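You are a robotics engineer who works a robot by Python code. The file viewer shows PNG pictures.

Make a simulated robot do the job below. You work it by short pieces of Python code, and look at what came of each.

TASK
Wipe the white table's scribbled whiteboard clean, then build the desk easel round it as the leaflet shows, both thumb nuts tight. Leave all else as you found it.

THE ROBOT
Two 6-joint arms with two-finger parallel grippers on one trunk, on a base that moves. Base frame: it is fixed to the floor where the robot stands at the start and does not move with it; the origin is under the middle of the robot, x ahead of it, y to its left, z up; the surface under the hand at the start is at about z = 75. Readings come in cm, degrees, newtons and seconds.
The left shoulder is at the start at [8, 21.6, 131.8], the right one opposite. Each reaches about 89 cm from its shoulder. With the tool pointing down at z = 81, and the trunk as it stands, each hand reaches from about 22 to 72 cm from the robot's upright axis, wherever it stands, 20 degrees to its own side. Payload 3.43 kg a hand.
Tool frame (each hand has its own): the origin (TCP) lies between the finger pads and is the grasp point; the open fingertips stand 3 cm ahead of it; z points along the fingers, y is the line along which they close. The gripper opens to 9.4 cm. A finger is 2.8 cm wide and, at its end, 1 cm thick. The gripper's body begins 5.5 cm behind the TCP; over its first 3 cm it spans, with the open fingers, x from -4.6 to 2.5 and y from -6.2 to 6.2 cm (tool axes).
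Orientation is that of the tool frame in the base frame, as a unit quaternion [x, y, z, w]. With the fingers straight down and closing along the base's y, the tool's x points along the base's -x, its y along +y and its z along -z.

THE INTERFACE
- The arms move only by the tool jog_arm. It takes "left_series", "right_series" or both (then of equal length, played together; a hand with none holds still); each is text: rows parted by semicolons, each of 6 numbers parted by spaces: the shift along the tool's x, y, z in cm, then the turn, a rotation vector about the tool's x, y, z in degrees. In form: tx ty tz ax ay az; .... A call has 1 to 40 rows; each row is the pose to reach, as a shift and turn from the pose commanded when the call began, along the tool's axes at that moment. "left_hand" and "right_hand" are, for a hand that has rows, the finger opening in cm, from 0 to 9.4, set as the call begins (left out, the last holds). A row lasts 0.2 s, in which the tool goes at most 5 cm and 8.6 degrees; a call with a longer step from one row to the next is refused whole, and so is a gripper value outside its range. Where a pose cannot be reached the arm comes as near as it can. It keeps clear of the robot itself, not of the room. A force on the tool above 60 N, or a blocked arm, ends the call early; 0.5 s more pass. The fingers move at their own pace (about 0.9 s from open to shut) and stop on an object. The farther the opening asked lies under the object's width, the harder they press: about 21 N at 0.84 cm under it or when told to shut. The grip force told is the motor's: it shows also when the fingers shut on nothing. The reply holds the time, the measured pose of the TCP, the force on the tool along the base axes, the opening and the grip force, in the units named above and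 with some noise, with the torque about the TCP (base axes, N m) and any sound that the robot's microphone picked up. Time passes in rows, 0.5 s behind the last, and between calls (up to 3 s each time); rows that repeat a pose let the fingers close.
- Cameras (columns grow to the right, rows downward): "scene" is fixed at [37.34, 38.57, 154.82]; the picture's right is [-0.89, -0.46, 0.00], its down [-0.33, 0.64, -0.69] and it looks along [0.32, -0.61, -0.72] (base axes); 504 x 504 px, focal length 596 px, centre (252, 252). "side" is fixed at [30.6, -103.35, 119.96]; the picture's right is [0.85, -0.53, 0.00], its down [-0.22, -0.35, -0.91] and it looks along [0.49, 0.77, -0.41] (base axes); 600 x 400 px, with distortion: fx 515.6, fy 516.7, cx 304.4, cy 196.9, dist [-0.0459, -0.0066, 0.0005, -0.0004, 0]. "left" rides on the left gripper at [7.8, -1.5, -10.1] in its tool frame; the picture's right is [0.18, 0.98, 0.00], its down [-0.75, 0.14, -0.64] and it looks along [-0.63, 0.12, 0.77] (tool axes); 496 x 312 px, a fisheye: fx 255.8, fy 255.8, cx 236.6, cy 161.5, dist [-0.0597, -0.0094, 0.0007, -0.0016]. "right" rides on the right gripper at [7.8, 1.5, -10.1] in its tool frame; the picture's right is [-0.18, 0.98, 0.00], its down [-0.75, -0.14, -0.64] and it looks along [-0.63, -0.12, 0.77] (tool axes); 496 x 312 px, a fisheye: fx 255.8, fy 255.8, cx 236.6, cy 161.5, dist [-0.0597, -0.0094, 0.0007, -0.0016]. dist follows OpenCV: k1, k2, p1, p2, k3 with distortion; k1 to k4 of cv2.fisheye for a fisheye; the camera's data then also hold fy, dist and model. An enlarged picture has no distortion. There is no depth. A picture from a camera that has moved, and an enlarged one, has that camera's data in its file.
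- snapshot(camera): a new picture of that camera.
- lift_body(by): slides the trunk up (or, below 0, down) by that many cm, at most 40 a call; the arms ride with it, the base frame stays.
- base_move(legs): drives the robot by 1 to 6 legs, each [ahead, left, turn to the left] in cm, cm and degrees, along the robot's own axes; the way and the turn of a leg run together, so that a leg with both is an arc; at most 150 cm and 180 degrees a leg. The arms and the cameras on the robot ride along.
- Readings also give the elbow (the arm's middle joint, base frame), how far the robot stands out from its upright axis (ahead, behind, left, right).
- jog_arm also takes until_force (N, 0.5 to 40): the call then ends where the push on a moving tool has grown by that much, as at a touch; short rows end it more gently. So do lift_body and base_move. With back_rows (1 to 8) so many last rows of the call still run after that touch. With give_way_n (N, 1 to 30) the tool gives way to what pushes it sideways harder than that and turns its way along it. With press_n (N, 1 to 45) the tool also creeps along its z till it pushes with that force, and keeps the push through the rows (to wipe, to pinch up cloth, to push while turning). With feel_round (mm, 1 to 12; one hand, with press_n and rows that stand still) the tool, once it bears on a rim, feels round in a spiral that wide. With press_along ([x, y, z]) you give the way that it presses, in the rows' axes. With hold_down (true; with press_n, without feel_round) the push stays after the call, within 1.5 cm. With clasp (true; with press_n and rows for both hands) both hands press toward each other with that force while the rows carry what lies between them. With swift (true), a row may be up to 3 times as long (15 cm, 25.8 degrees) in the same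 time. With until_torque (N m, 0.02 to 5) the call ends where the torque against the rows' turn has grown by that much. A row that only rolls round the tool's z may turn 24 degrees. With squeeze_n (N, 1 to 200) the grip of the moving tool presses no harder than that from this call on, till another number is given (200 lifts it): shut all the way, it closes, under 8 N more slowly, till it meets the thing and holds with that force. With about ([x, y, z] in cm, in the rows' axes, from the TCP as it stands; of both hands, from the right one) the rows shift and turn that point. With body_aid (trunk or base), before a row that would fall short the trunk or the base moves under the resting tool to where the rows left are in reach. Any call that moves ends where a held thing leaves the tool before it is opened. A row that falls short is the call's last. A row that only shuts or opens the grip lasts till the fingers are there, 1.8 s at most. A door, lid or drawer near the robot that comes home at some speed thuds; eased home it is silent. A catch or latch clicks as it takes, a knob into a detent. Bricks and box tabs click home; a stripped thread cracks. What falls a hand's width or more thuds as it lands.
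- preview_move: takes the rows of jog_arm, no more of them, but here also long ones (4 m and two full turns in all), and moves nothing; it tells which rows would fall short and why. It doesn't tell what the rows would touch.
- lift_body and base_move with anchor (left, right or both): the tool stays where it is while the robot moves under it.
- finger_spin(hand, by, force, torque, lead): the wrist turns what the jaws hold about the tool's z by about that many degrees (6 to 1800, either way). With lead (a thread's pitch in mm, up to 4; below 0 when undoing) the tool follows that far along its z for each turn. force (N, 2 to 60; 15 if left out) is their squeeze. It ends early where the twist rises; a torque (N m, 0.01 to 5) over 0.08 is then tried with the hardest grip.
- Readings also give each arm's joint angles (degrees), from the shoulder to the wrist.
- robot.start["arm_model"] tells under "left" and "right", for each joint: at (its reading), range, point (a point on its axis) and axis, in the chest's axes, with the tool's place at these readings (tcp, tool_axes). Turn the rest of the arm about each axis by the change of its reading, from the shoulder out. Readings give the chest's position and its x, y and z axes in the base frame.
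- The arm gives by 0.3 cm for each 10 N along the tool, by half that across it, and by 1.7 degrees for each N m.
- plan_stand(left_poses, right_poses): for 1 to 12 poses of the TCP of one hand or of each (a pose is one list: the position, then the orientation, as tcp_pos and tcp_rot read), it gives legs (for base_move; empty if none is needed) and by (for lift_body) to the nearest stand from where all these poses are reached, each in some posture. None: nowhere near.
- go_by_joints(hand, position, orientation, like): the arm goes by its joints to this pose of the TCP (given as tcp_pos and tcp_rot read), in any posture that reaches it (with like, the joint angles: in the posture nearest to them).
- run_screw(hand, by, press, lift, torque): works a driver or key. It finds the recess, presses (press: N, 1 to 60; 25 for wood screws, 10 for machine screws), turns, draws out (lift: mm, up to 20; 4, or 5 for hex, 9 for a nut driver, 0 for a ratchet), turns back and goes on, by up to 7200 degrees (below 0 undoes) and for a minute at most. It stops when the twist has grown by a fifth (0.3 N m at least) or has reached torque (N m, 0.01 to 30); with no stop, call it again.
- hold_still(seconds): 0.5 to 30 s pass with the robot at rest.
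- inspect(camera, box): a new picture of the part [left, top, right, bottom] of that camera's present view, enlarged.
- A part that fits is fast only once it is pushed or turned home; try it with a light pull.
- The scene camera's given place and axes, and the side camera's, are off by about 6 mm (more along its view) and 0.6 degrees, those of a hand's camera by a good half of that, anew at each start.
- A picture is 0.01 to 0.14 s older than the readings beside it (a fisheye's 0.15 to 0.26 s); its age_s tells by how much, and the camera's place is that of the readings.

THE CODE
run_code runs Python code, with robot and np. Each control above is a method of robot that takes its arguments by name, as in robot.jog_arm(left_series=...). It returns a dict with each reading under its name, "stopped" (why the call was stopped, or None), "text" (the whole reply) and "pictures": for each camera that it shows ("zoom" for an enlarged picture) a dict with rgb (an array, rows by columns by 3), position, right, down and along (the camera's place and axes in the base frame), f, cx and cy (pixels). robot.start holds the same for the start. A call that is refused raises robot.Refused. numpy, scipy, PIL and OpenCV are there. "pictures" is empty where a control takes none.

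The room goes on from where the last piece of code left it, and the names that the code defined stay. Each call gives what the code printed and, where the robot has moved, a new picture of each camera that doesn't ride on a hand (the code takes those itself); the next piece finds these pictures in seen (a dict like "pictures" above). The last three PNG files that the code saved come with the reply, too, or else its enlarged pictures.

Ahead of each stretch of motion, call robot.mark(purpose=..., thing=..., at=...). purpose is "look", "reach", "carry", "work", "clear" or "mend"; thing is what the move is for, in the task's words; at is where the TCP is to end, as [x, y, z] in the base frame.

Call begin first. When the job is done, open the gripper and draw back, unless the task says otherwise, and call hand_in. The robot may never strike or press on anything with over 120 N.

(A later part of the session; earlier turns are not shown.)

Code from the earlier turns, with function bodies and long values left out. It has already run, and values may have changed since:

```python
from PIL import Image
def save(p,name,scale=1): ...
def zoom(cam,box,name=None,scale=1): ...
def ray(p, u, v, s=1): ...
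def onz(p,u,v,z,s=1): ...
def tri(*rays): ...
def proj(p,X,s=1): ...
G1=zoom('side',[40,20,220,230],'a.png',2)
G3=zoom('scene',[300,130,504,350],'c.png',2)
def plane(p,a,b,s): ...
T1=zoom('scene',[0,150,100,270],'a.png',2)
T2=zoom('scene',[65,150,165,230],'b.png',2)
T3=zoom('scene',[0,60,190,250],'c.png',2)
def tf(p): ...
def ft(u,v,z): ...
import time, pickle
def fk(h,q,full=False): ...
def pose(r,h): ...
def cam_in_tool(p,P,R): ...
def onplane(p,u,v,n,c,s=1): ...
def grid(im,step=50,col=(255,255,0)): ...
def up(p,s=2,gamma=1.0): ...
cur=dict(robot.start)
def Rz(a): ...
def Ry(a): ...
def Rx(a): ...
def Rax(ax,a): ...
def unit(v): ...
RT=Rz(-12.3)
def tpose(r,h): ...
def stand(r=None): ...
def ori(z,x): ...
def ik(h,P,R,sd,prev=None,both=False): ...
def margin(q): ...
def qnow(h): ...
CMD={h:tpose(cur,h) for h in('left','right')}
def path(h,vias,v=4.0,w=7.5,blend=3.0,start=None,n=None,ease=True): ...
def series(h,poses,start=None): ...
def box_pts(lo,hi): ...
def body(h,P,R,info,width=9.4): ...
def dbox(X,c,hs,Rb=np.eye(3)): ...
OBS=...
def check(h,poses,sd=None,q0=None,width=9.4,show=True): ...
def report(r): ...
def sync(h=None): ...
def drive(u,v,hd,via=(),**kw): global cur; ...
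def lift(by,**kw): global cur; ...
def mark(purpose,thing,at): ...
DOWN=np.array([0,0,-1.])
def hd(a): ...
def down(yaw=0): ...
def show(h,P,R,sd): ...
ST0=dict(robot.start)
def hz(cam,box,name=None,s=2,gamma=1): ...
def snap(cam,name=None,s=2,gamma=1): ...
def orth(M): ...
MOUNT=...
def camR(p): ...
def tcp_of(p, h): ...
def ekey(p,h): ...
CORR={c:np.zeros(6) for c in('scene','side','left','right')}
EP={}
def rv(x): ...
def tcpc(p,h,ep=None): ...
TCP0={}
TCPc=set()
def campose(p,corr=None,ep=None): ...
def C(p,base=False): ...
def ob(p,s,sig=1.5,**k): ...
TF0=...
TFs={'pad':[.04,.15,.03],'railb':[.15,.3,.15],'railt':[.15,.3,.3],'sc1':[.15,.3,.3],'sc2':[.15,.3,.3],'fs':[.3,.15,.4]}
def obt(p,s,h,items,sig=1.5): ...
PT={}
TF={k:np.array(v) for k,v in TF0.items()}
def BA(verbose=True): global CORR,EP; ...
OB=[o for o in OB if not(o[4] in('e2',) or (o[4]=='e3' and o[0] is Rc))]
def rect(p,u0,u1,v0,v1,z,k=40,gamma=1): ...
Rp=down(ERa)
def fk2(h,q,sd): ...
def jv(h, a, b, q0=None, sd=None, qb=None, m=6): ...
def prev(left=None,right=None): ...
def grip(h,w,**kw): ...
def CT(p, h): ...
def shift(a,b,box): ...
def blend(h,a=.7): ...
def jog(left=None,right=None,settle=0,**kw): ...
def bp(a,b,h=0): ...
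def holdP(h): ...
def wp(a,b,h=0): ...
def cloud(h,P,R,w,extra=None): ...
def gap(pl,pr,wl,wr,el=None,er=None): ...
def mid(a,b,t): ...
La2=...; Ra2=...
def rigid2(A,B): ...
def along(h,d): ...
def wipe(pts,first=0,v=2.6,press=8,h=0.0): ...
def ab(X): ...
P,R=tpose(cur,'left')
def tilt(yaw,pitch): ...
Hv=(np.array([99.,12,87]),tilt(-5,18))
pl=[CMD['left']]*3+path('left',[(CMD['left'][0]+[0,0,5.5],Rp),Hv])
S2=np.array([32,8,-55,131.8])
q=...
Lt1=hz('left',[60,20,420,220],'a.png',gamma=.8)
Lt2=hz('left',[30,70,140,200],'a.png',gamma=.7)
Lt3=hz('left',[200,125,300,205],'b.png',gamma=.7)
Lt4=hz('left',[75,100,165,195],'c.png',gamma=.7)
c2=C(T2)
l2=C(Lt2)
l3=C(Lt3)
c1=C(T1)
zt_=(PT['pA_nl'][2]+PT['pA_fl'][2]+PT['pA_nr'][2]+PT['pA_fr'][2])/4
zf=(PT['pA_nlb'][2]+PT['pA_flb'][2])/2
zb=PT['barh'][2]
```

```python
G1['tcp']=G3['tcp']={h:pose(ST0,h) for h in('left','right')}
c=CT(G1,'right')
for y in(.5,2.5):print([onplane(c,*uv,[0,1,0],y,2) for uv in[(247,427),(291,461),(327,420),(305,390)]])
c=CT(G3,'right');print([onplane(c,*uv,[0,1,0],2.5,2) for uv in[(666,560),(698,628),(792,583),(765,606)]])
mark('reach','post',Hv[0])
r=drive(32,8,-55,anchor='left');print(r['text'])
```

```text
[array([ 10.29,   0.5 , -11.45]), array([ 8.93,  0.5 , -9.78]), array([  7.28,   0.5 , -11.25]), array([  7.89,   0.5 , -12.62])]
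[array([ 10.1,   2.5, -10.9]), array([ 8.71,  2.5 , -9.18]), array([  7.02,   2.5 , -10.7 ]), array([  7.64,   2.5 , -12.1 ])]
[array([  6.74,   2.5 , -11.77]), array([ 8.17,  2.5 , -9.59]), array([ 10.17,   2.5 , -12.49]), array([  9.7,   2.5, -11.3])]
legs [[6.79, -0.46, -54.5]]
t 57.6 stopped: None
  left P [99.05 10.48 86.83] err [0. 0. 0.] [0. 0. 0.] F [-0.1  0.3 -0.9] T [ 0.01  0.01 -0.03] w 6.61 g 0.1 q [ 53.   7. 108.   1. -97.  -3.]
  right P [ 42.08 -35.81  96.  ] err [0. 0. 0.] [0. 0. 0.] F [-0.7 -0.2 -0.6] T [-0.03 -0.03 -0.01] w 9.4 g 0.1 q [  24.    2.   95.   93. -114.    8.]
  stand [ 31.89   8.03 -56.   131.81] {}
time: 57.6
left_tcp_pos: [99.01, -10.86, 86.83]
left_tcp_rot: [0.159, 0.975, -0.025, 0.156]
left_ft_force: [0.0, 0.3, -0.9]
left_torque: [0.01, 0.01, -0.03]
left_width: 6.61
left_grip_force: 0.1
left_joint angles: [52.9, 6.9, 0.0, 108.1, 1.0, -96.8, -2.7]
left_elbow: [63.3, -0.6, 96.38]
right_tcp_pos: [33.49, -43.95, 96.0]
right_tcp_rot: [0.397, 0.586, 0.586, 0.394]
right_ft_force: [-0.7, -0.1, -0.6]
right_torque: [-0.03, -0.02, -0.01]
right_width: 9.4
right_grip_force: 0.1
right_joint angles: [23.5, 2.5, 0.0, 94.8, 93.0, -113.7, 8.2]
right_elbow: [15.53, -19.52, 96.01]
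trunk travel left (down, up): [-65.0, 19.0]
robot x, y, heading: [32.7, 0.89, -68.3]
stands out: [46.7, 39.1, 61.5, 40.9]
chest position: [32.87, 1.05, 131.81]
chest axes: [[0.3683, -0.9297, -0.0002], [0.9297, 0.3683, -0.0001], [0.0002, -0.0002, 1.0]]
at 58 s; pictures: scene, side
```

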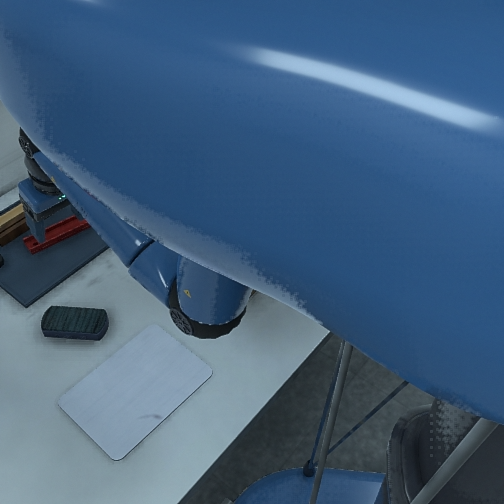

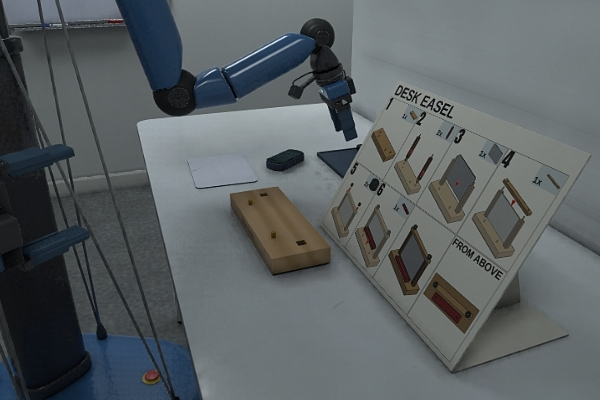

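```python
OBS['leaf']=(np.array([90.9,-35.3,88.3]),np.array([.3,21.2,15]),Ry(28))
OBS['tray']=(np.array([108.3,5.8,76.4]),np.array([11.6,15.8,1.4]),np.eye(3))
OBS['eraser']=(np.array([87.6,19,76.1]),np.array([5.4,2.5,1.1]),Rz(35))
def line_pts(a,b,n=8): return np.linspace(np.array(a,float),np.array(b,float),n)
def check(h,poses,sd=None,q0=None,width=9.4,show=True,held=None,hr=0,lim=3):
    sd=stand() if sd is None else sd;q=qnow(h) if q0 is None else q0;Qs=[];re=[];cl={}
    for i,(P,R) in enumerate(poses):
        P=np.array(P,float);q,info=ik(h,P,R,sd,q);Qs.append(q);re.append(info['reach']);B=body(h,P,R,info,width)
        if held is not None:B['held']=(held@R.T+P,hr)
        for k,(X,rad) in B.items():
            for o,b in OBS.items():
                d=dbox(X,*b).min()-rad
                if d<cl.get((k,o),(lim,0))[0]: cl[(k,o)]=(round(float(d),1),i)
    Qs=np.array(Qs);global OKAY;OKAY=min(margin(q) for q in Qs)>1.5 and min(re)>0.6
    if show:
        print(h,'rows',len(poses),'margin %.1f'%min(margin(q) for q in Qs),'reach %.1f'%min(re),'maxstep',np.abs(np.diff(Qs,axis=0)).max(0).round(0) if len(Qs)>1 else '')
        print('  qmin',Qs.min(0).round(0),'qmax',Qs.max(0).round(0),'qend',Qs[-1].round(0));print('  near',cl)
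    return Qs[-1]
def dz(d,sd=None): s=(stand() if sd is None else sd).copy();s[3]+=d;return s
EY=np.degrees(np.arctan2(*(PT['c_nr']-PT['c_nl'])[:2][::-1]))+90;print('easel yaw',EY,np.degrees(np.arctan2(*(PT['holeR']-PT['holeL'])[:2][::-1]))+90,np.linalg.norm(PT['holeR']-PT['holeL']))
eu=hd(1.7);ev=hd(91.7)
PA=np.array([112.4,-7.64,79.35]);RA=down(0.1)
p1=path('left',[(PA+[0,0,15],RA)]);q=check('left',p1,width=4)
q=check('left',[(PA+[0,0,4],RA),(PA,RA)],sd=dz(-11),q0=q,width=4)
postA=line_pts([13.9,0,2.65],[-5.7,0,2.65],12)
RI=ori(-ev,DOWN);tipA=np.array([13.9,0,2.65]);PI=PT['holeR']+[0,0,0.8]-RI@tipA
p2=path('left',[mid((PA+[0,0,11],RA),(np.array([80,-4,95.]),RI),.999),(PI+[0,0,1.5],RI),(PI,RI)],start=(PA+[0,0,11],RA));q=check('left',p2,q0=q,width=2.2,held=postA,hr=1.1)
check('left',[(PI-[0,0,3.2],RI)],q0=q,width=2.2)
print(PI)
```

```text
easel yaw 1.7127742620922533 1.6234900838730937 20.86626832029093
left rows 8 margin 8.5 reach 4.2 maxstep [ 3.  7. 11.  1.  3.  4.]
  qmin [  36.    9.   53.   -2. -107.   -1.] qmax [ 51.  50. 106.   0. -98.  20.] qend [  36.   50.   53.    0. -103.   20.]
  near {}
left rows 2 margin 12.0 reach 3.1 maxstep [0. 1. 6. 0. 7. 0.]
  qmin [  36.   49.   47.    0. -103.   20.] qmax [ 36.  50.  53.   0. -96.  20.] qend [ 36.  49.  47.   0. -96.  20.]
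  near {('fing', 'tray'): (-1.3, 1), ('fing', 'table'): (1.3, 1)}
left rows 23 margin 15.7 reach 4.1 maxstep [ 9.  7. 13.  7.  9.  9.]
  qmin [ 20. -18.  52.   1. -99. -88.] qmax [ 62.  47. 117.  90. -52.  19.] qend [ 20. -15. 106.  89. -52. -88.]
  near {('held', 'base'): (-0.3, 22), ('held', 'table'): (3.0, 22)}
left rows 1 margin 47.2 reach 18.8 maxstep 
  qmin [ 20. -14. 100.  93. -52. -95.] qmax [ 20. -14. 100.  93. -52. -95.] qend [ 20. -14. 100.  93. -52. -95.]
  near {('cam', 'base'): (0.4, 0)}
[ 76.05 -22.49  92.98]
at 58 s; pictures: none, as the robot has not moved
```

```python
PA=np.array([112.7,-7.64,79.35])
p1=path('left',[(PA+[0,0,14.5],RA)]);check('left',p1,width=4)
mark('reach','post',PA)
r=jog(left=p1,lw=3.8)
r=lift(-11)
Lp1=hz('left',[120,0,360,220],'a.png',gamma=.7)
```

```text
left rows 8 margin 9.2 reach 3.8 maxstep [ 3.  7. 12.  1.  3.  4.]
  qmin [  36.    9.   51.   -2. -106.   -1.] qmax [ 51.  50. 106.   0. -98.  20.] qend [  36.   50.   51.    0. -102.   20.]
  near {}
t 59.5 stopped: None
  left P [112.52  -7.72  93.93] err [-0.18 -0.08  0.08] [-0.1 -0.2 -0.2] F [ 0.8 -0.1  0.3] T [ 0.02 -0.02  0.02] w 3.81 g 0.0 q [  36.   50.   52.    0. -102.   20.]
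  right P [ 42.08 -35.8   96.  ] err [-0.    0.01  0.  ] [0. 0. 0.] F [ 0.2 -0.1  0.8] T [ 0.01  0.02 -0.01] w 9.4 g 0.2 q [  24.    2.   95.   93. -114.    8.]
  stand [ 31.88   8.04 -56.   131.81] {"left joints allow a turn about the tool's z of": [190.0, -150.0]}
t 61.5 stopped: None
  left P [112.55  -7.71  82.98] err [0. 0. 0.] [0. 0. 0.] F [-0.6  0.1  0.2] T [0.02 0.01 0.01] w 3.81 g 0.0 q [  36.   50.   53.    0. -102.   20.]
  right P [ 42.25 -35.68  85.23] err [0. 0. 0.] [0. 0. 0.] F [-0.   0.2 -0.5] T [0.03 0.02 0.03] w 9.4 g 0.0 q [  24.    2.   95.   93. -114.    8.]
  stand [ 31.94   7.84 -56.   120.95] {}
at 61 s; pictures: scene, side, a.png
```

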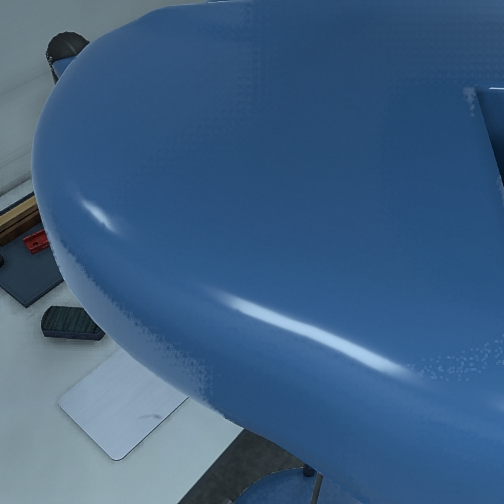

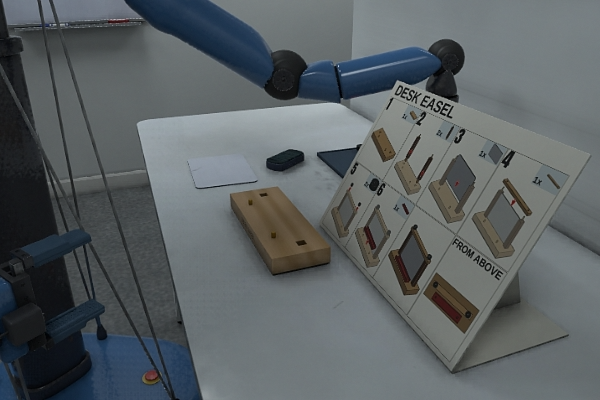

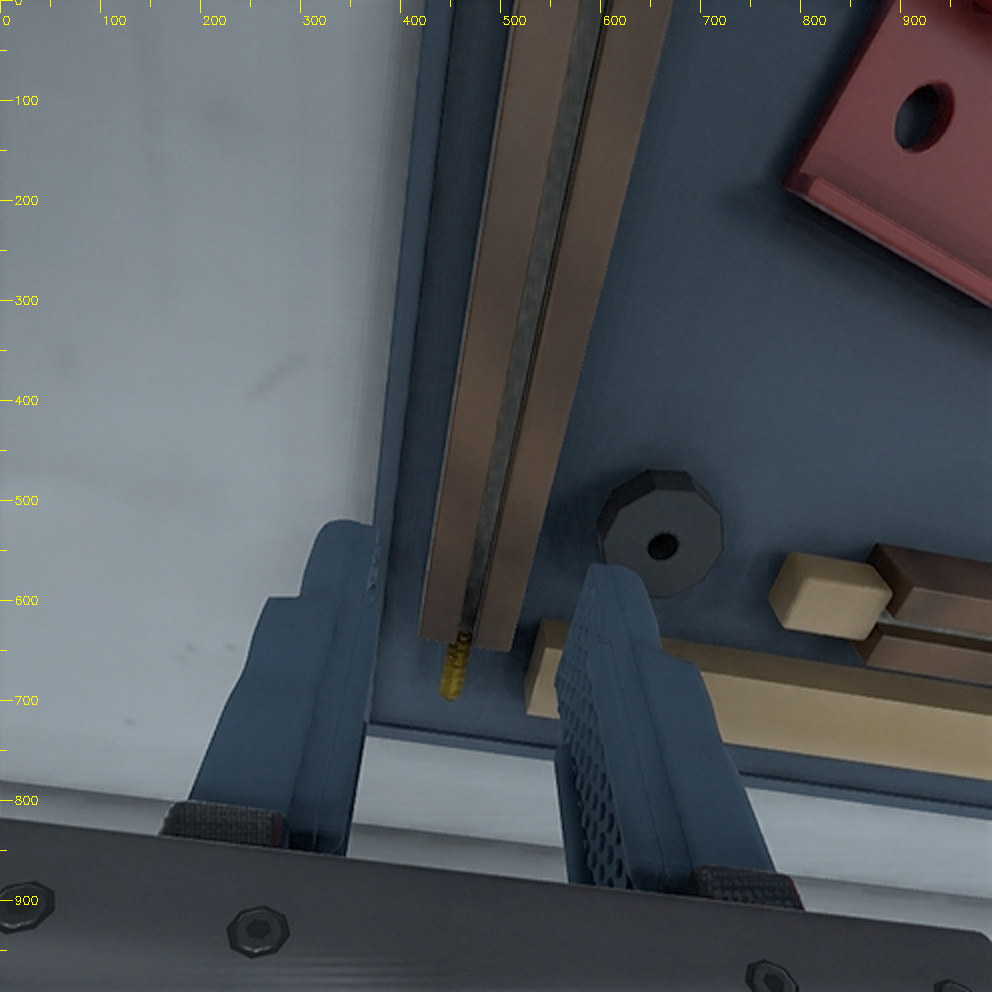

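```python
c=C(Lp1)
print('post',[onz(c,*uv,77.78,2) for uv in[(419,639),(511,651),(511,0),(668,0)]])
print('nut',[onz(c,*uv,77.08,2) for uv in[(662,545),(602,535),(723,550)]],onz(c,597,520,75.65,2))
print('bar',onz(c,527,713,76.96,2),onz(c,992,779,76.96,2),onz(c,992,713,76.96,2),'B',onz(c,867,667,77.78,2),onz(c,992,686,77.78,2),onz(c,893,613,77.78,2))
print('rim',onz(c,447,0,76.2,2),onz(c,421,0,76.2,2))
c=CT(Lp1,'left');print([onplane(c,*uv,[0,0,1],3,2) for uv in[(378,527),(590,564),(555,685)]])
print(proj(C(Lp1),PT['lgh_r'],2),proj(C(Lp1),PT['nut1'],2),proj(C(Lp1),PT['pA_fl'],2),proj(C(Lp1),PT['pA_fr'],2))
```

```text
post [array([115.02,  -8.45,  77.78]), array([114.96,  -6.25,  77.78]), array([103.95,  -8.61,  77.78]), array([103.54,  -6.4 ,  77.78])]
nut [array([112.  ,  -3.39,  77.08]), array([112.01,  -4.79,  77.08]), array([111.87,  -1.99,  77.08])] [112.3   -4.64  75.65]
bar [117.4   -5.27  76.96] [117.37   8.52  76.96] [115.14   7.02  76.96] B [113.86   2.34  77.78] [113.83   5.67  77.78] [112.35   2.15  77.78]
rim [104.05  -9.57  76.2 ] [104.12  -9.97  76.2 ]
[array([ 1.37, -1.99,  3.  ]), array([1.35, 1.98, 3.  ]), array([-1.51,  2.04,  3.  ])]
[890.72 140.08] [646.58 555.3 ] [497.15 655.77] [405.71 643.72]
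at 61 s; pictures: none, as the robot has not moved
```

```python
Lp2=hz('left',[120,0,360,220]);print(Lp2['position'],Lp1['position'],shift(Lp1,Lp2,(200,100,496,400)))
Rv=snap('right');c=C(Rv);print({k:proj(c,PT[k]).round() for k in('holeR','holeL','c_nr','c_nl')})
u,v=proj(c,(PT['holeR']+PT['holeL'])/2);Rv1=hz('right',[u-65,v-65,u+65,v+65],'a.png');c=C(Rv1);print({k:proj(c,PT[k],2).round() for k in('holeR','holeL','c_nr','c_nl','c_fl','c_fr','pinL','pinR')})
Sv=hz('side',[0,220,130,380],'b.png',gamma=.7);c=C(Sv);P,R=tpose(cur,'right')
print({(f,sx,sy):proj(c,P+R@(TF[f]*[sx,sy,1]),2).round() for f in('pad','fs') for sx in(1,-1) for sy in(1,-1)})
```

```text
[100.55 -31.05  93.07] [100.55 -31.05  93.07] ((0.02387165672712399, 0.004526684641433576), 0.959308056640625)
{'holeR': array([214.,  89.]), 'holeL': array([201.,  -2.]), 'c_nr': array([209., 101.]), 'c_nl': array([192., -26.])}
Traceback (most recent call last):
  File "code51", line 4, in <module>
    u,v=proj(c,(PT['holeR']+PT['holeL'])/2);Rv1=hz('right',[u-65,v-65,u+65,v+65],'a.png');c=C(Rv1);print({k:proj(c,PT[k],2).round() for k in('holeR','holeL','c_nr','c_nl','c_fl','c_fr','pinL','pinR')})
                                                ~~^^^^^^^^^^^^^^^^^^^^^^^^^^^^^^^^^^^^^^^
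  File "code17", line 7, in hz
    z=robot.inspect(camera=cam,box=[int(b) for b in box])['pictures']['zoom'];z['cam']=cam
      ~~~~~~~~~~~~~^^^^^^^^^^^^^^^^^^^^^^^^^^^^^^^^^^^^^^
Refused: -25 is not a number from 0 to 312
at 61 s; pictures: 137_zoom.png
```

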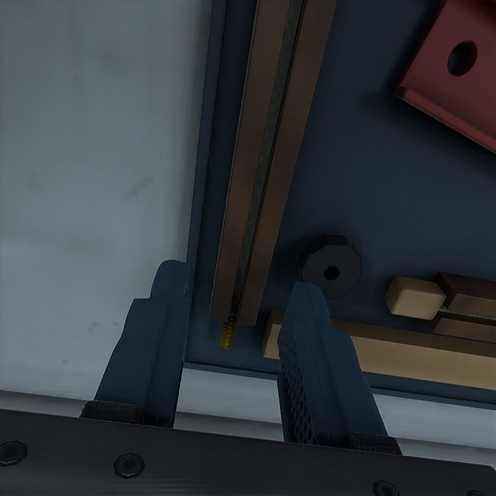

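```python
def zat(cam,X,half,name=None,s=2,gamma=1):
    p=snap(cam);H,W=p['rgb'].shape[:2];u,v=proj(C(p),np.array(X,float));hx=half*(1.5 if cam=='side' else 1)
    return hz(cam,[np.clip(u-hx,0,W-8),np.clip(v-half,0,H-8),np.clip(u+hx,8,W),np.clip(v+half,8,H)],name,s,gamma)
def pp(p,names,s=2): c=C(p);print({k:proj(c,PT[k],s).round(1) for k in names})
Rv1=zat('right',(PT['holeR']+PT['holeL'])/2,70,'a.png');pp(Rv1,('holeR','holeL','c_nr','c_nl','c_fl','c_fr','pinL','pinR'))
Sv=hz('side',[0,220,130,380],'b.png',gamma=.7);c=C(Sv);P,R=tpose(cur,'right')
print({(f,sx,sy):proj(c,P+R@(TF[f]*[sx,sy,1]),2).round() for f in('pad','fs','sc1') for sx in(1,-1) for sy in(1,-1)})
```

```text
{'holeR': array([596.9, 813.5]), 'holeL': array([485.8, 134.1]), 'c_nr': array([571.5, 888.4]), 'c_nl': array([ 400.7, -136.1]), 'c_fl': array([499.8, 110.6]), 'c_fr': array([632.1, 919.1]), 'pinL': array([505.3, 170.9]), 'pinR': array([587.9, 672.5])}
{('pad', 1, 1): array([434.,  60.]), ('pad', 1, -1): array([496., 368.]), ('pad', -1, 1): array([497.,  91.]), ('pad', -1, -1): array([557., 404.]), ('fs', 1, 1): array([129., 139.]), ('fs', 1, -1): array([244., 575.]), ('fs', -1, 1): array([163., 159.]), ('fs', -1, -1): array([277., 599.]), ('sc1', 1, 1): array([ 48., 234.]), ('sc1', 1, -1): array([125., 505.]), ('sc1', -1, 1): array([156., 304.]), ('sc1', -1, -1): array([230., 583.])}
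at 61 s; pictures: a.png, b.png
```

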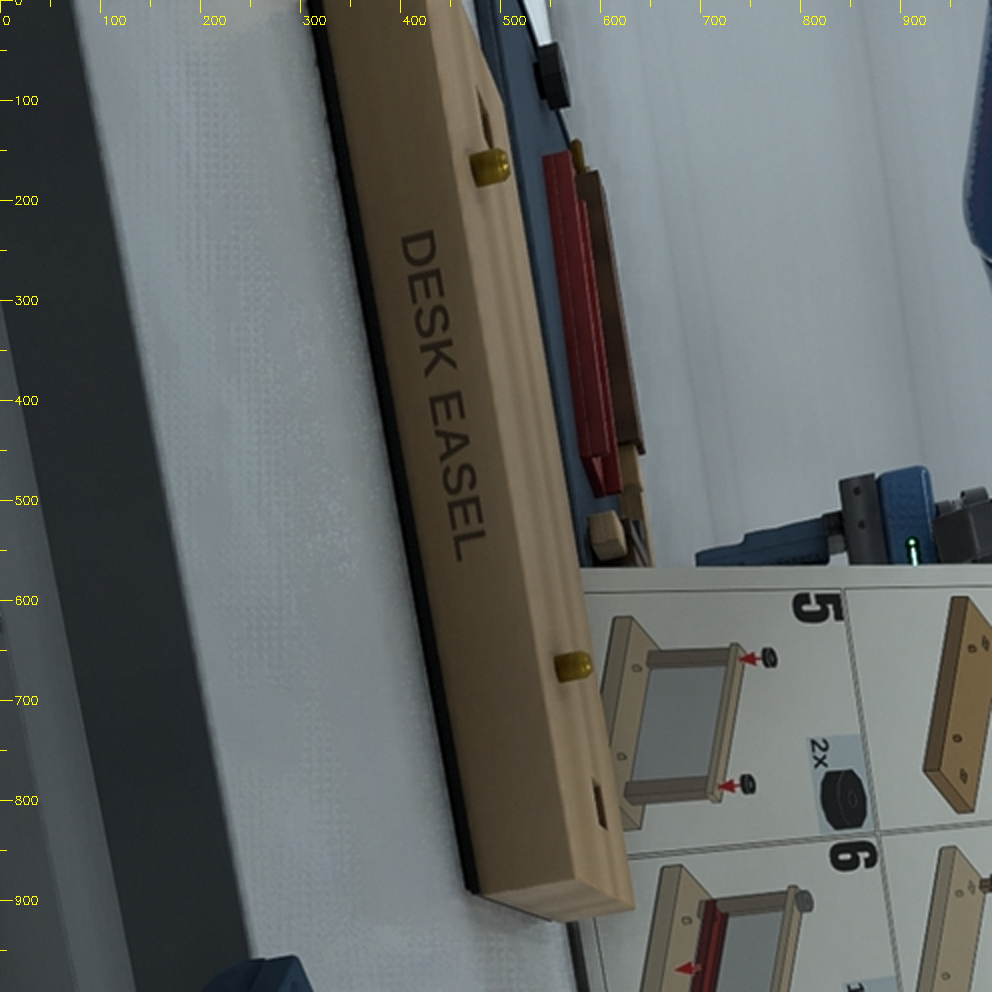

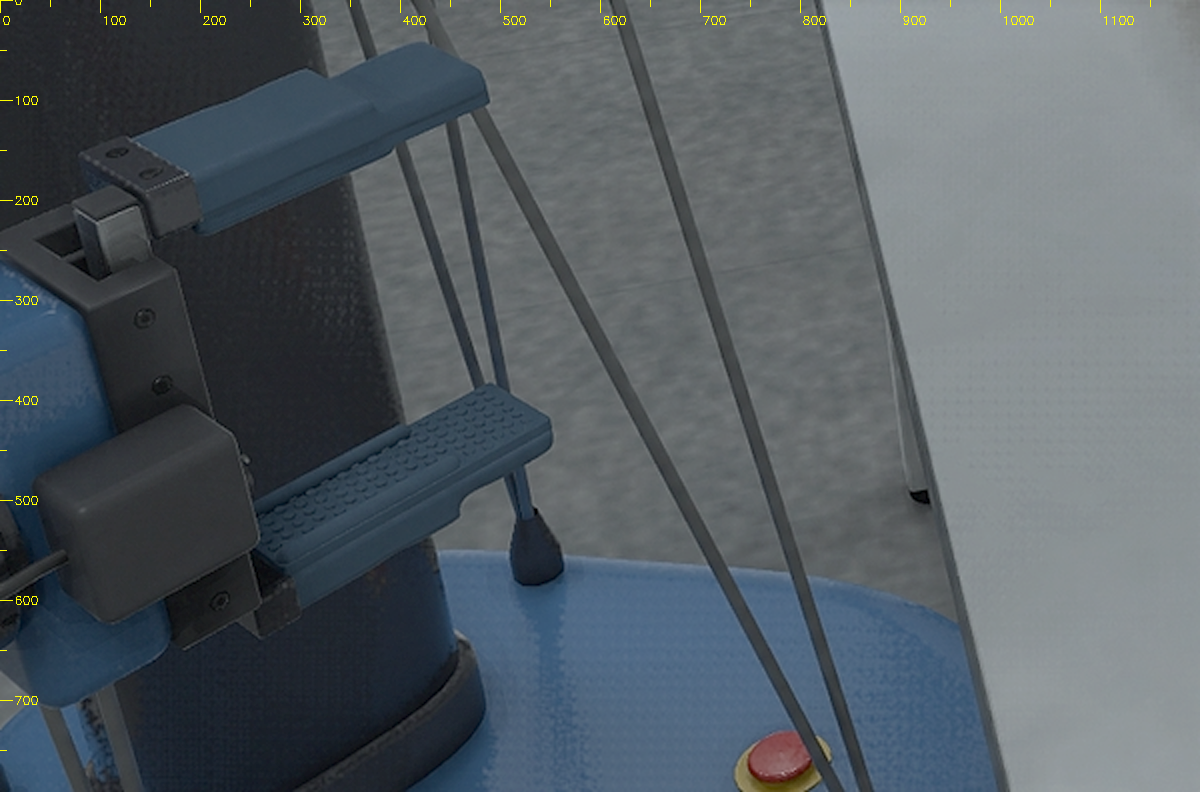

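```python
r=jog(left=path('left',[(PA+[0,0,1.9],RA)],v=1.0),lw=2.8,settle=2)
Lp3=hz('left',[120,0,360,220],'a.png',gamma=.7);pp(Lp3,('lgh_r','nut1','pA_fl','pA_fr'))
Rv2=zat('right',(PT['holeR']+PT['holeL'])/2,70);pp(Rv2,('holeR','c_nr','pinL','pinR'));print(shift(Rv1,Rv2,(150,250,350,490)),Rv2['cx']-Rv1['cx'],Rv2['cy']-Rv1['cy'],Rv2['f'],Rv1['f'])
Image.fromarray(grid(up(Rv2))).save('b.png')
```

```text
t 62.7 stopped: None
  left P [112.73  -7.64  81.21] err [ 0.03 -0.   -0.04] [-0.   0.1  0.1] F [-0.2 -1.1  0.3] T [ 0.03  0.01 -0.04] w 2.78 g 0.0 q [ 36.  50.  49.   0. -99.  20.]
  right P [ 42.27 -35.68  85.18] err [ 0.02 -0.01 -0.05] [0. 0. 0.] F [ 0.6 -0.2  0.4] T [-0.03  0.    0.02] w 9.4 g 0.1 q [  24.    2.   95.   93. -114.    8.]
  stand [ 31.98   7.83 -56.   120.95] {'left_mean force': [0.5, 0.07, -0.09], 'right_mean force': [0.06, 0.16, -0.14], "left joints allow a turn about the tool's z of": [190.0, -150.0]}
{'lgh_r': array([937.9, 148.5]), 'nut1': array([660.7, 595.9]), 'pA_fl': array([497.7, 702.3]), 'pA_fr': array([398.5, 689.2])}
{'holeR': array([598.4, 813. ]), 'c_nr': array([573.2, 887.9]), 'pinL': array([506.8, 169.9]), 'pinR': array([589.5, 671.8])}
((0.8755485914067691, 0.2985308971685896), 0.8755772906541824) 0.0 0.0 704.4 704.4
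at 63 s; pictures: scene, side, a.png, b.png
```

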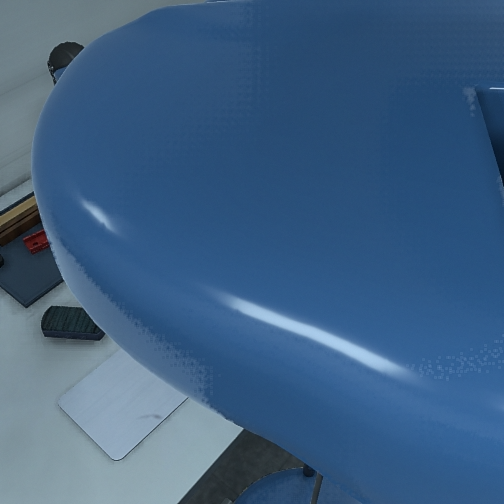

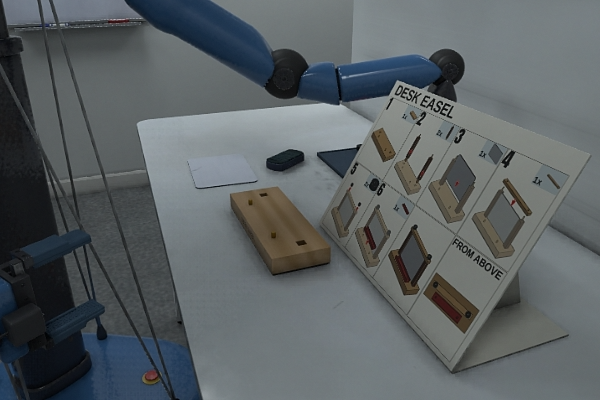

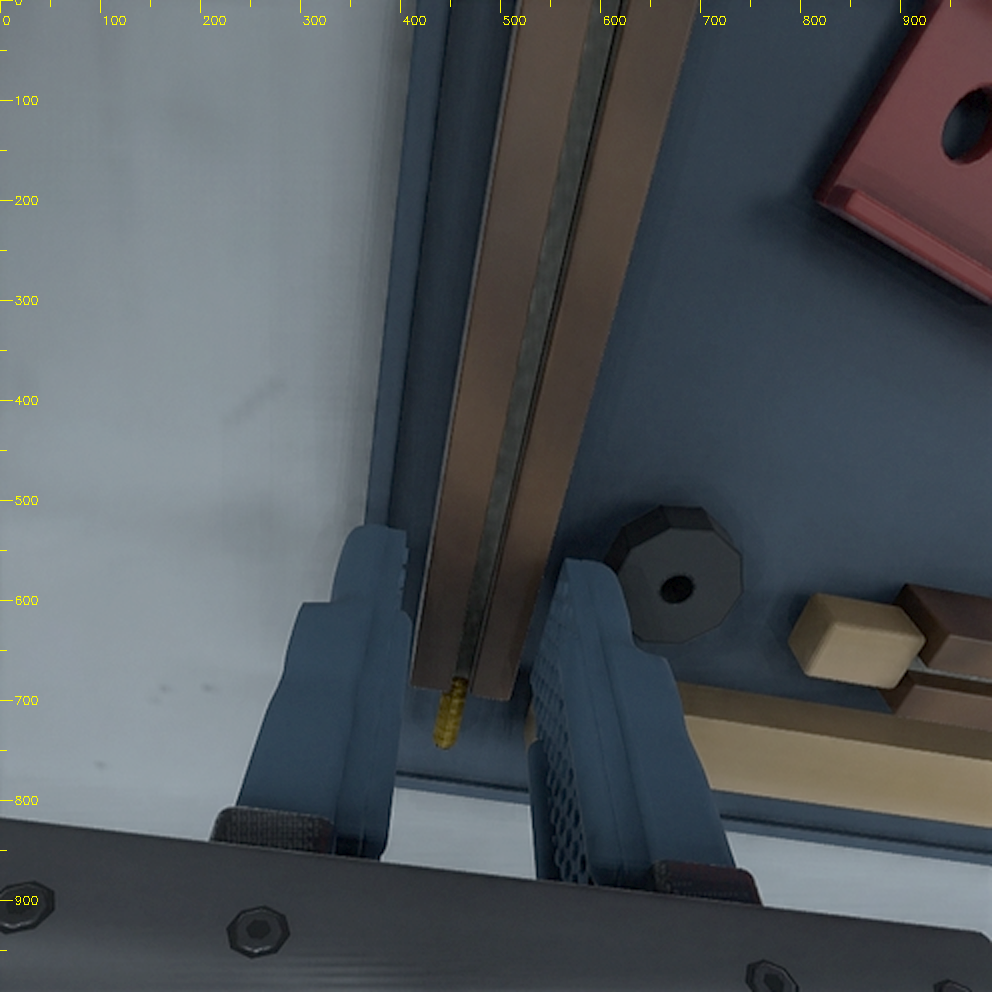

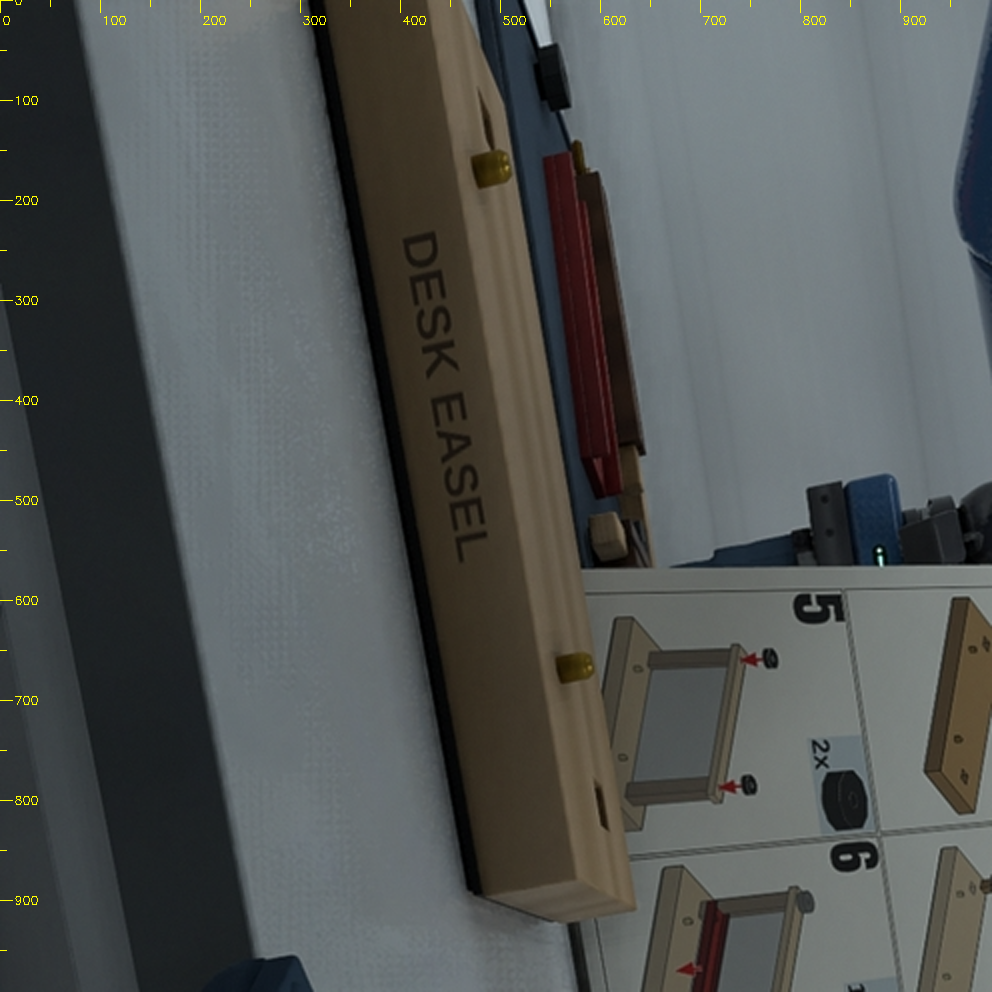

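```python
Lp4=hz('left',[150,0,330,60],'a.png',gamma=.7)
c=C(Lp3)
print('post',[onz(c,*uv,77.78,2) for uv in[(411,685),(511,700),(516,0),(692,0)]])
print('nut',[onz(c,*uv,77.08,2) for uv in[(676,589),(742,560)]])
pp(Lp4,('pA_nl','pA_nr','lgh_r','lg_nr'))
```

```text
post [array([115.04,  -8.49,  77.78]), array([115.04,  -6.28,  77.78]), array([104.09,  -8.62,  77.78]), array([103.67,  -6.43,  77.78])]
nut [array([112.09,  -3.39,  77.08]), array([111.21,  -2.31,  77.08])]
{'pA_nl': array([ 884.8, -375. ]), 'pA_nr': array([ 621.7, -495.9]), 'lgh_r': array([1127.2,  345.6]), 'lg_nr': array([1222.4,   36.9])}
at 63 s; pictures: a.png
```

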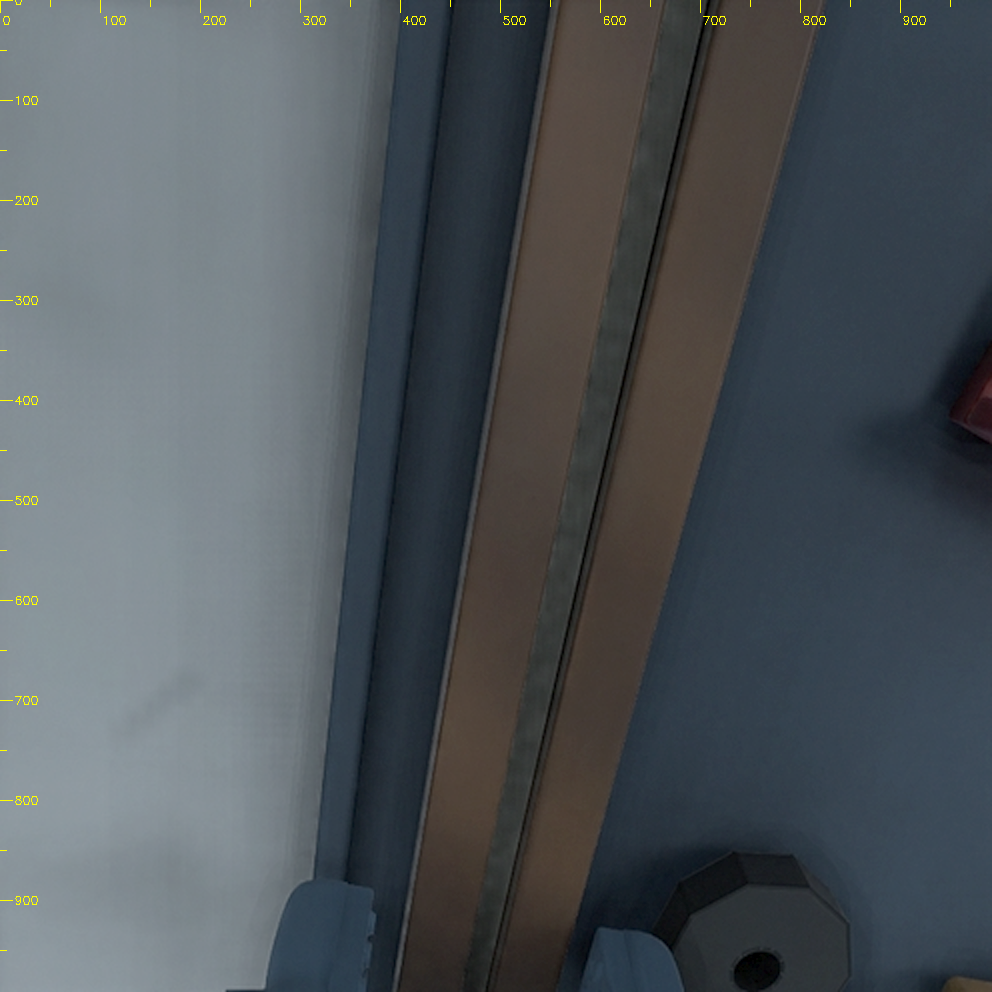

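```python
from scipy.sparse import lil_matrix
SID=2;SO={0:np.zeros(3),1:np.zeros(3),2:np.zeros(3)};PIV=np.array([75.,0,0])
def app(s,P,R): Q=Rz(s[2]);return PIV+Q@(P-PIV)+[s[0],s[1],0],Q@R
def tpose(r,h):
    P,R=pose(r,h);return app(SO[SID],RT.T@P,RT.T@R)
def stand(r=None):
    r=r or cur;c,_=app(SO[SID],RT.T@np.array(r['chest position']),np.eye(3));return np.array([c[0],c[1],r['robot x, y, heading'][2]+12.3+SO[SID][2],c[2]])
def sid_of(p):
    if 'sid' not in p: p['sid']=0 if np.allclose(p['tcp']['right'][0],ST0['right_tcp_pos']) else 1
    return p['sid']
for p in(Lp1,Lp2,Lp3,Lp4,Rv1,Rv2,Sv):p['sid']=2
_hz,_snap=hz,snap
def hz(*a,**k): z=_hz(*a,**k);z['sid']=SID;return z
def snap(*a,**k): z=_snap(*a,**k);z['sid']=SID;return z
def tcpc(p,h,ep=None):
    ep=EP if ep is None else ep;k=ekey(p,h)
    if k not in TCP0 or (p['cam']==h and k not in TCPc):
        TCP0[k]=tcp_of(p,h)
        if p['cam']==h:TCPc.add(k)
    P,R=TCP0[k];e=ep.get(k);s=ep.get(('S',sid_of(p)),SO[sid_of(p)])
    if e is not None:P,R=P+e[:3],rv(e[3:])@R
    return app(s,P,R)
def BA(verbose=True,nfev=30):
    global CORR
    names=sorted({o[4] for o in OB if isinstance(o[4],str)})
    for o in OB:
        if o[0]['cam'] in MOUNT: tcpc(o[0],o[0]['cam'])
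    eps=sorted({ekey(o[0],o[0]['cam']) for o in OB if o[0]['cam'] in MOUNT}|{ekey(o[0],o[4][1]) for o in OB if not isinstance(o[4],str)})
    for n in names:
        if n not in PT:
            rs=[ray(C(o[0]),o[1],o[2],o[3]) for o in OB if o[4]==n];PT[n]=tri(*rs)[0] if len(rs)>1 else rs[0][0]+20*rs[0][1]
    blocks=[(('c',c),CORR[c],np.zeros(6),np.array([.5,.5,.8,.5,.5,.5]) if c in('scene','side') else np.array([.3,.3,.4,.3,.3,.3])) for c in CORR]
    blocks+=[(('e',k),EP.get(k,np.zeros(6)),np.zeros(6),np.array([.05]*3+[.08]*3)) for k in eps]
    blocks+=[(('s',k),SO[k],np.zeros(3),np.array([.001]*3 if k==1 else [.5,.5,.4])) for k in SO]
    blocks+=[(('t',k),TF[k],np.array(TF0[k]),np.array(TFs[k])) for k in TF0]+[(('p',n),PT[n],PT[n].copy(),np.array([5.,5,5])) for n in names]
    ix={};i=0
    for b in blocks: ix[b[0]]=slice(i,i+len(b[1]));i+=len(b[1])
    x0,mu,sg_=[np.concatenate([b[j] for b in blocks]) for j in(1,2,3)]
    pics={id(o[0]):o[0] for o in OB}
    def res(x):
        corr={c:x[ix[('c',c)]] for c in CORR};ep={k:x[ix[('e',k)]] for k in eps};ep.update({('S',k):x[ix[('s',k)]] for k in SO})
        cp={k:campose(p,corr,ep) for k,p in pics.items()};out=[];tc={}
        for p,u,v,s,n,sg in OB:
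            if isinstance(n,str):X=x[ix[('p',n)]]
            else:
                k=(id(p),n[1])
                if k not in tc: tc[k]=tcpc(p,n[1],ep)
                P,R=tc[k];X=P+R@(x[ix[('t',n[0])]]*[n[2],n[3],1])
            o,M=cp[id(p)];d=(X-o)@M
            out+=[((p['cx']+p['f']*d[0]/d[2]+.5)*s-.5-u)/sg,((p['cy']+p['f']*d[1]/d[2]+.5)*s-.5-v)/sg]
        return np.r_[out,(x-mu)/sg_]
    Sp=lil_matrix((2*len(OB)+len(x0),len(x0)),dtype=int)
    for j,(p,u,v,s,n,sg) in enumerate(OB):
        ks=[('c',p['cam']),('p',n) if isinstance(n,str) else ('t',n[0])]
        if p['cam'] in MOUNT: ks+=[('e',ekey(p,p['cam'])),('s',sid_of(p))]
        if not isinstance(n,str): ks+=[('e',ekey(p,n[1])),('s',sid_of(p))]
        for k in ks: Sp[2*j:2*j+2,ix[k]]=1
    for j in range(len(x0)):Sp[2*len(OB)+j,j]=1
    from scipy.optimize._numdiff import approx_derivative,group_columns
    Sp=Sp.tocsr();g=group_columns(Sp);x=x0.copy()
    for it in range(6):
        r_=res(x);Jm=approx_derivative(res,x,method='2-point',abs_step=1e-5,sparsity=(Sp,g),f0=r_).toarray()
        w=np.ones(len(r_));e=r_[:2*len(OB)];w[:2*len(OB)]=(1+(e/1.5)**2)**-.25 if it else 1
        x-=np.linalg.lstsq(Jm*w[:,None],r_*w,rcond=None)[0]
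    CORR={c:x[ix[('c',c)]].copy() for c in CORR}
    for k in eps:EP[k]=x[ix[('e',k)]].copy()
    for k in SO:SO[k]=x[ix[('s',k)]].copy()
    for k in TF0:TF[k]=x[ix[('t',k)]].copy()
    for n in names:PT[n]=x[ix[('p',n)]].copy()
    e=res(x)[:2*len(OB)].reshape(-1,2);print('rms',np.sqrt((e**2).mean()).round(2))
    for o,r_ in zip(OB,e):
        if np.hypot(*r_)>2.5: print('  big',o[0]['cam'],o[4],r_.round(1))
    print('SO',{k:v.round(2) for k,v in SO.items()})
    if verbose:
        for c in CORR:print(c,CORR[c].round(2))
        print('max EP',np.abs([EP[k] for k in eps]).max(0))
ob(Lp3,2,2,pA_fl=(511,700),pA_fr=(411,685),nut1=(676,589),pB_rn=(934,624),pB_rf=(889,713));ob(Lp3,2,3,lgh_r=(968,124))
ob(Lp1,2,2.5,pA_fl=(511,651),pA_fr=(419,639),nut1=(662,545),lgh_r=(924,118),pB_rf=(867,667),bar_fr=(527,713))
ob(T1,2,2,pB_rn=(522,407),pB_rf=(466,368),bar_fr=(628,175));ob(Lt4,2,3,bar_fr=(432,598))
ob(Rv2,2,1.5,holeR=(601,805),pinR=(593,665),c_nr=(574,880),pinL=(510,167),holeL=(485,118),c_fr=(634,909))
obt(Sv,2,'right',[('fs',1,1,117,152),('fs',-1,1,151,173),('sc1',-1,1,144,318),('sc2',-1,1,162,385),('sc1',-1,-1,220,601),('pad',1,-1,492,382)],3)
t=time.time();BA();print(time.time()-t)
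for k in PT:
    if k[0] not in 'se':print(k,PT[k].round(2))
```

```text
rms 0.58
  big side ('railt', 'right', -1, -1) [0.1 2.8]
  big left pB_rn [0.2 2.6]
  big right pinL [-0.8 -2.8]
SO {0: array([-0.07,  0.1 ,  0.18]), 1: array([0., 0., 0.]), 2: array([ 0.11, -0.1 , -0.24])}
scene [-0.22  0.21  0.23 -0.15  0.16 -0.03]
side [-0.1  -0.07 -1.19 -0.26 -0.13  0.09]
left [ 0.08  0.04  0.07 -0.3   0.18  0.23]
right [-0.43  0.31 -0.1   0.13  0.06  0.05]
max EP [0.08 0.07 0.06 0.04 0.05 0.06]
1.708550214767456
barh [116.52  -3.74  76.96]
c_fl [79.33 -1.07 78.34]
c_fr [ 80.12 -28.03  78.36]
c_nl [69.23 -1.38 78.37]
c_nr [ 70.03 -28.3   78.36]
holeL [75.46 -4.18 78.4 ]
holeR [ 76.07 -25.05  78.41]
lg_nr [102.17  -2.6   77.15]
lg_nrb [102.23  -2.67  75.65]
nut1 [112.17  -3.61  77.11]
pA_fl [115.05  -6.53  77.84]
pA_nl [100.86  -6.62  77.74]
pA_nlb [100.8   -6.6   75.66]
pA_nr [100.76  -8.66  77.84]
pinL [71.89 -7.81 79.45]
pinR [ 72.29 -21.79  79.47]
bar_nr [115.41  -5.52  76.95]
lgh_l [106.97  12.21  76.45]
lgh_r [104.15  -1.57  76.23]
pA_flb [115.07  -6.52  75.71]
pA_fr [115.14  -8.73  77.76]
pB_lnb [111.62  16.38  75.88]
bar_fr [117.53  -5.53  76.98]
pB_rf [113.95   1.95  77.79]
pB_rn [111.88   1.87  77.59]
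at 63 s; pictures: none, as the robot has not moved
```

```python
sync();print(CMD['left'][0])
PA=np.array([112.7,-7.68,79.38]);RA=down(0.35)
r=jog(left=path('left',[(PA,RA)],v=0.8),until_force=4)
if not r['stopped']:
    r=grip('left',0)
    PAg=tpose(cur,'left')
Lp5=hz('left',[120,0,360,220],'a.png',gamma=.7)
```

```text
[112.8   -7.9   81.21]
t 64.2 stopped: None
  left P [112.67  -7.68  79.4 ] err [-0.03  0.    0.02] [-0.1  0.2  0.3] F [ 0.2 -0.5  0.4] T [ 0.01  0.01 -0.02] w 2.78 g 0.1 q [ 36.  50.  46.   0. -96.  20.]
  right P [ 42.22 -35.64  85.18] err [-0.01 -0.    0.  ] [0. 0. 0.] F [0.4 0.3 0. ] T [-0.01 -0.05 -0.04] w 9.4 g 0.0 q [  24.    2.   95.   93. -114.    8.]
  stand [ 32.1    7.93 -56.24 120.95] {"left joints allow a turn about the tool's z of": [190.0, -150.0]}
t 64.8 stopped: None
  left P [112.68  -7.7   79.35] err [ 0.01 -0.02 -0.05] [-0.   0.1 -0. ] F [ 0.  -0.5 -0.4] T [ 0.01  0.01 -0.03] w 2.14 g 21.1 q [ 36.  50.  46.   0. -96.  20.]
  right P [ 42.08 -35.74  85.02] err [-0.13 -0.1  -0.16] [0. 0. 0.] F [ 1.  -0.6 -0.9] T [ 0.02 -0.01  0.02] w 9.4 g 0.1 q [  24.    2.   95.   93. -114.    8.]
  stand [ 32.1    7.92 -56.24 120.95] {'left_mean force': [0.17, 0.28, -0.17], 'right_mean force': [-0.03, 0.38, -0.17], "left joints allow a turn about the tool's z of": [190.0, -150.0]}
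at 65 s; pictures: scene, side, a.png
```

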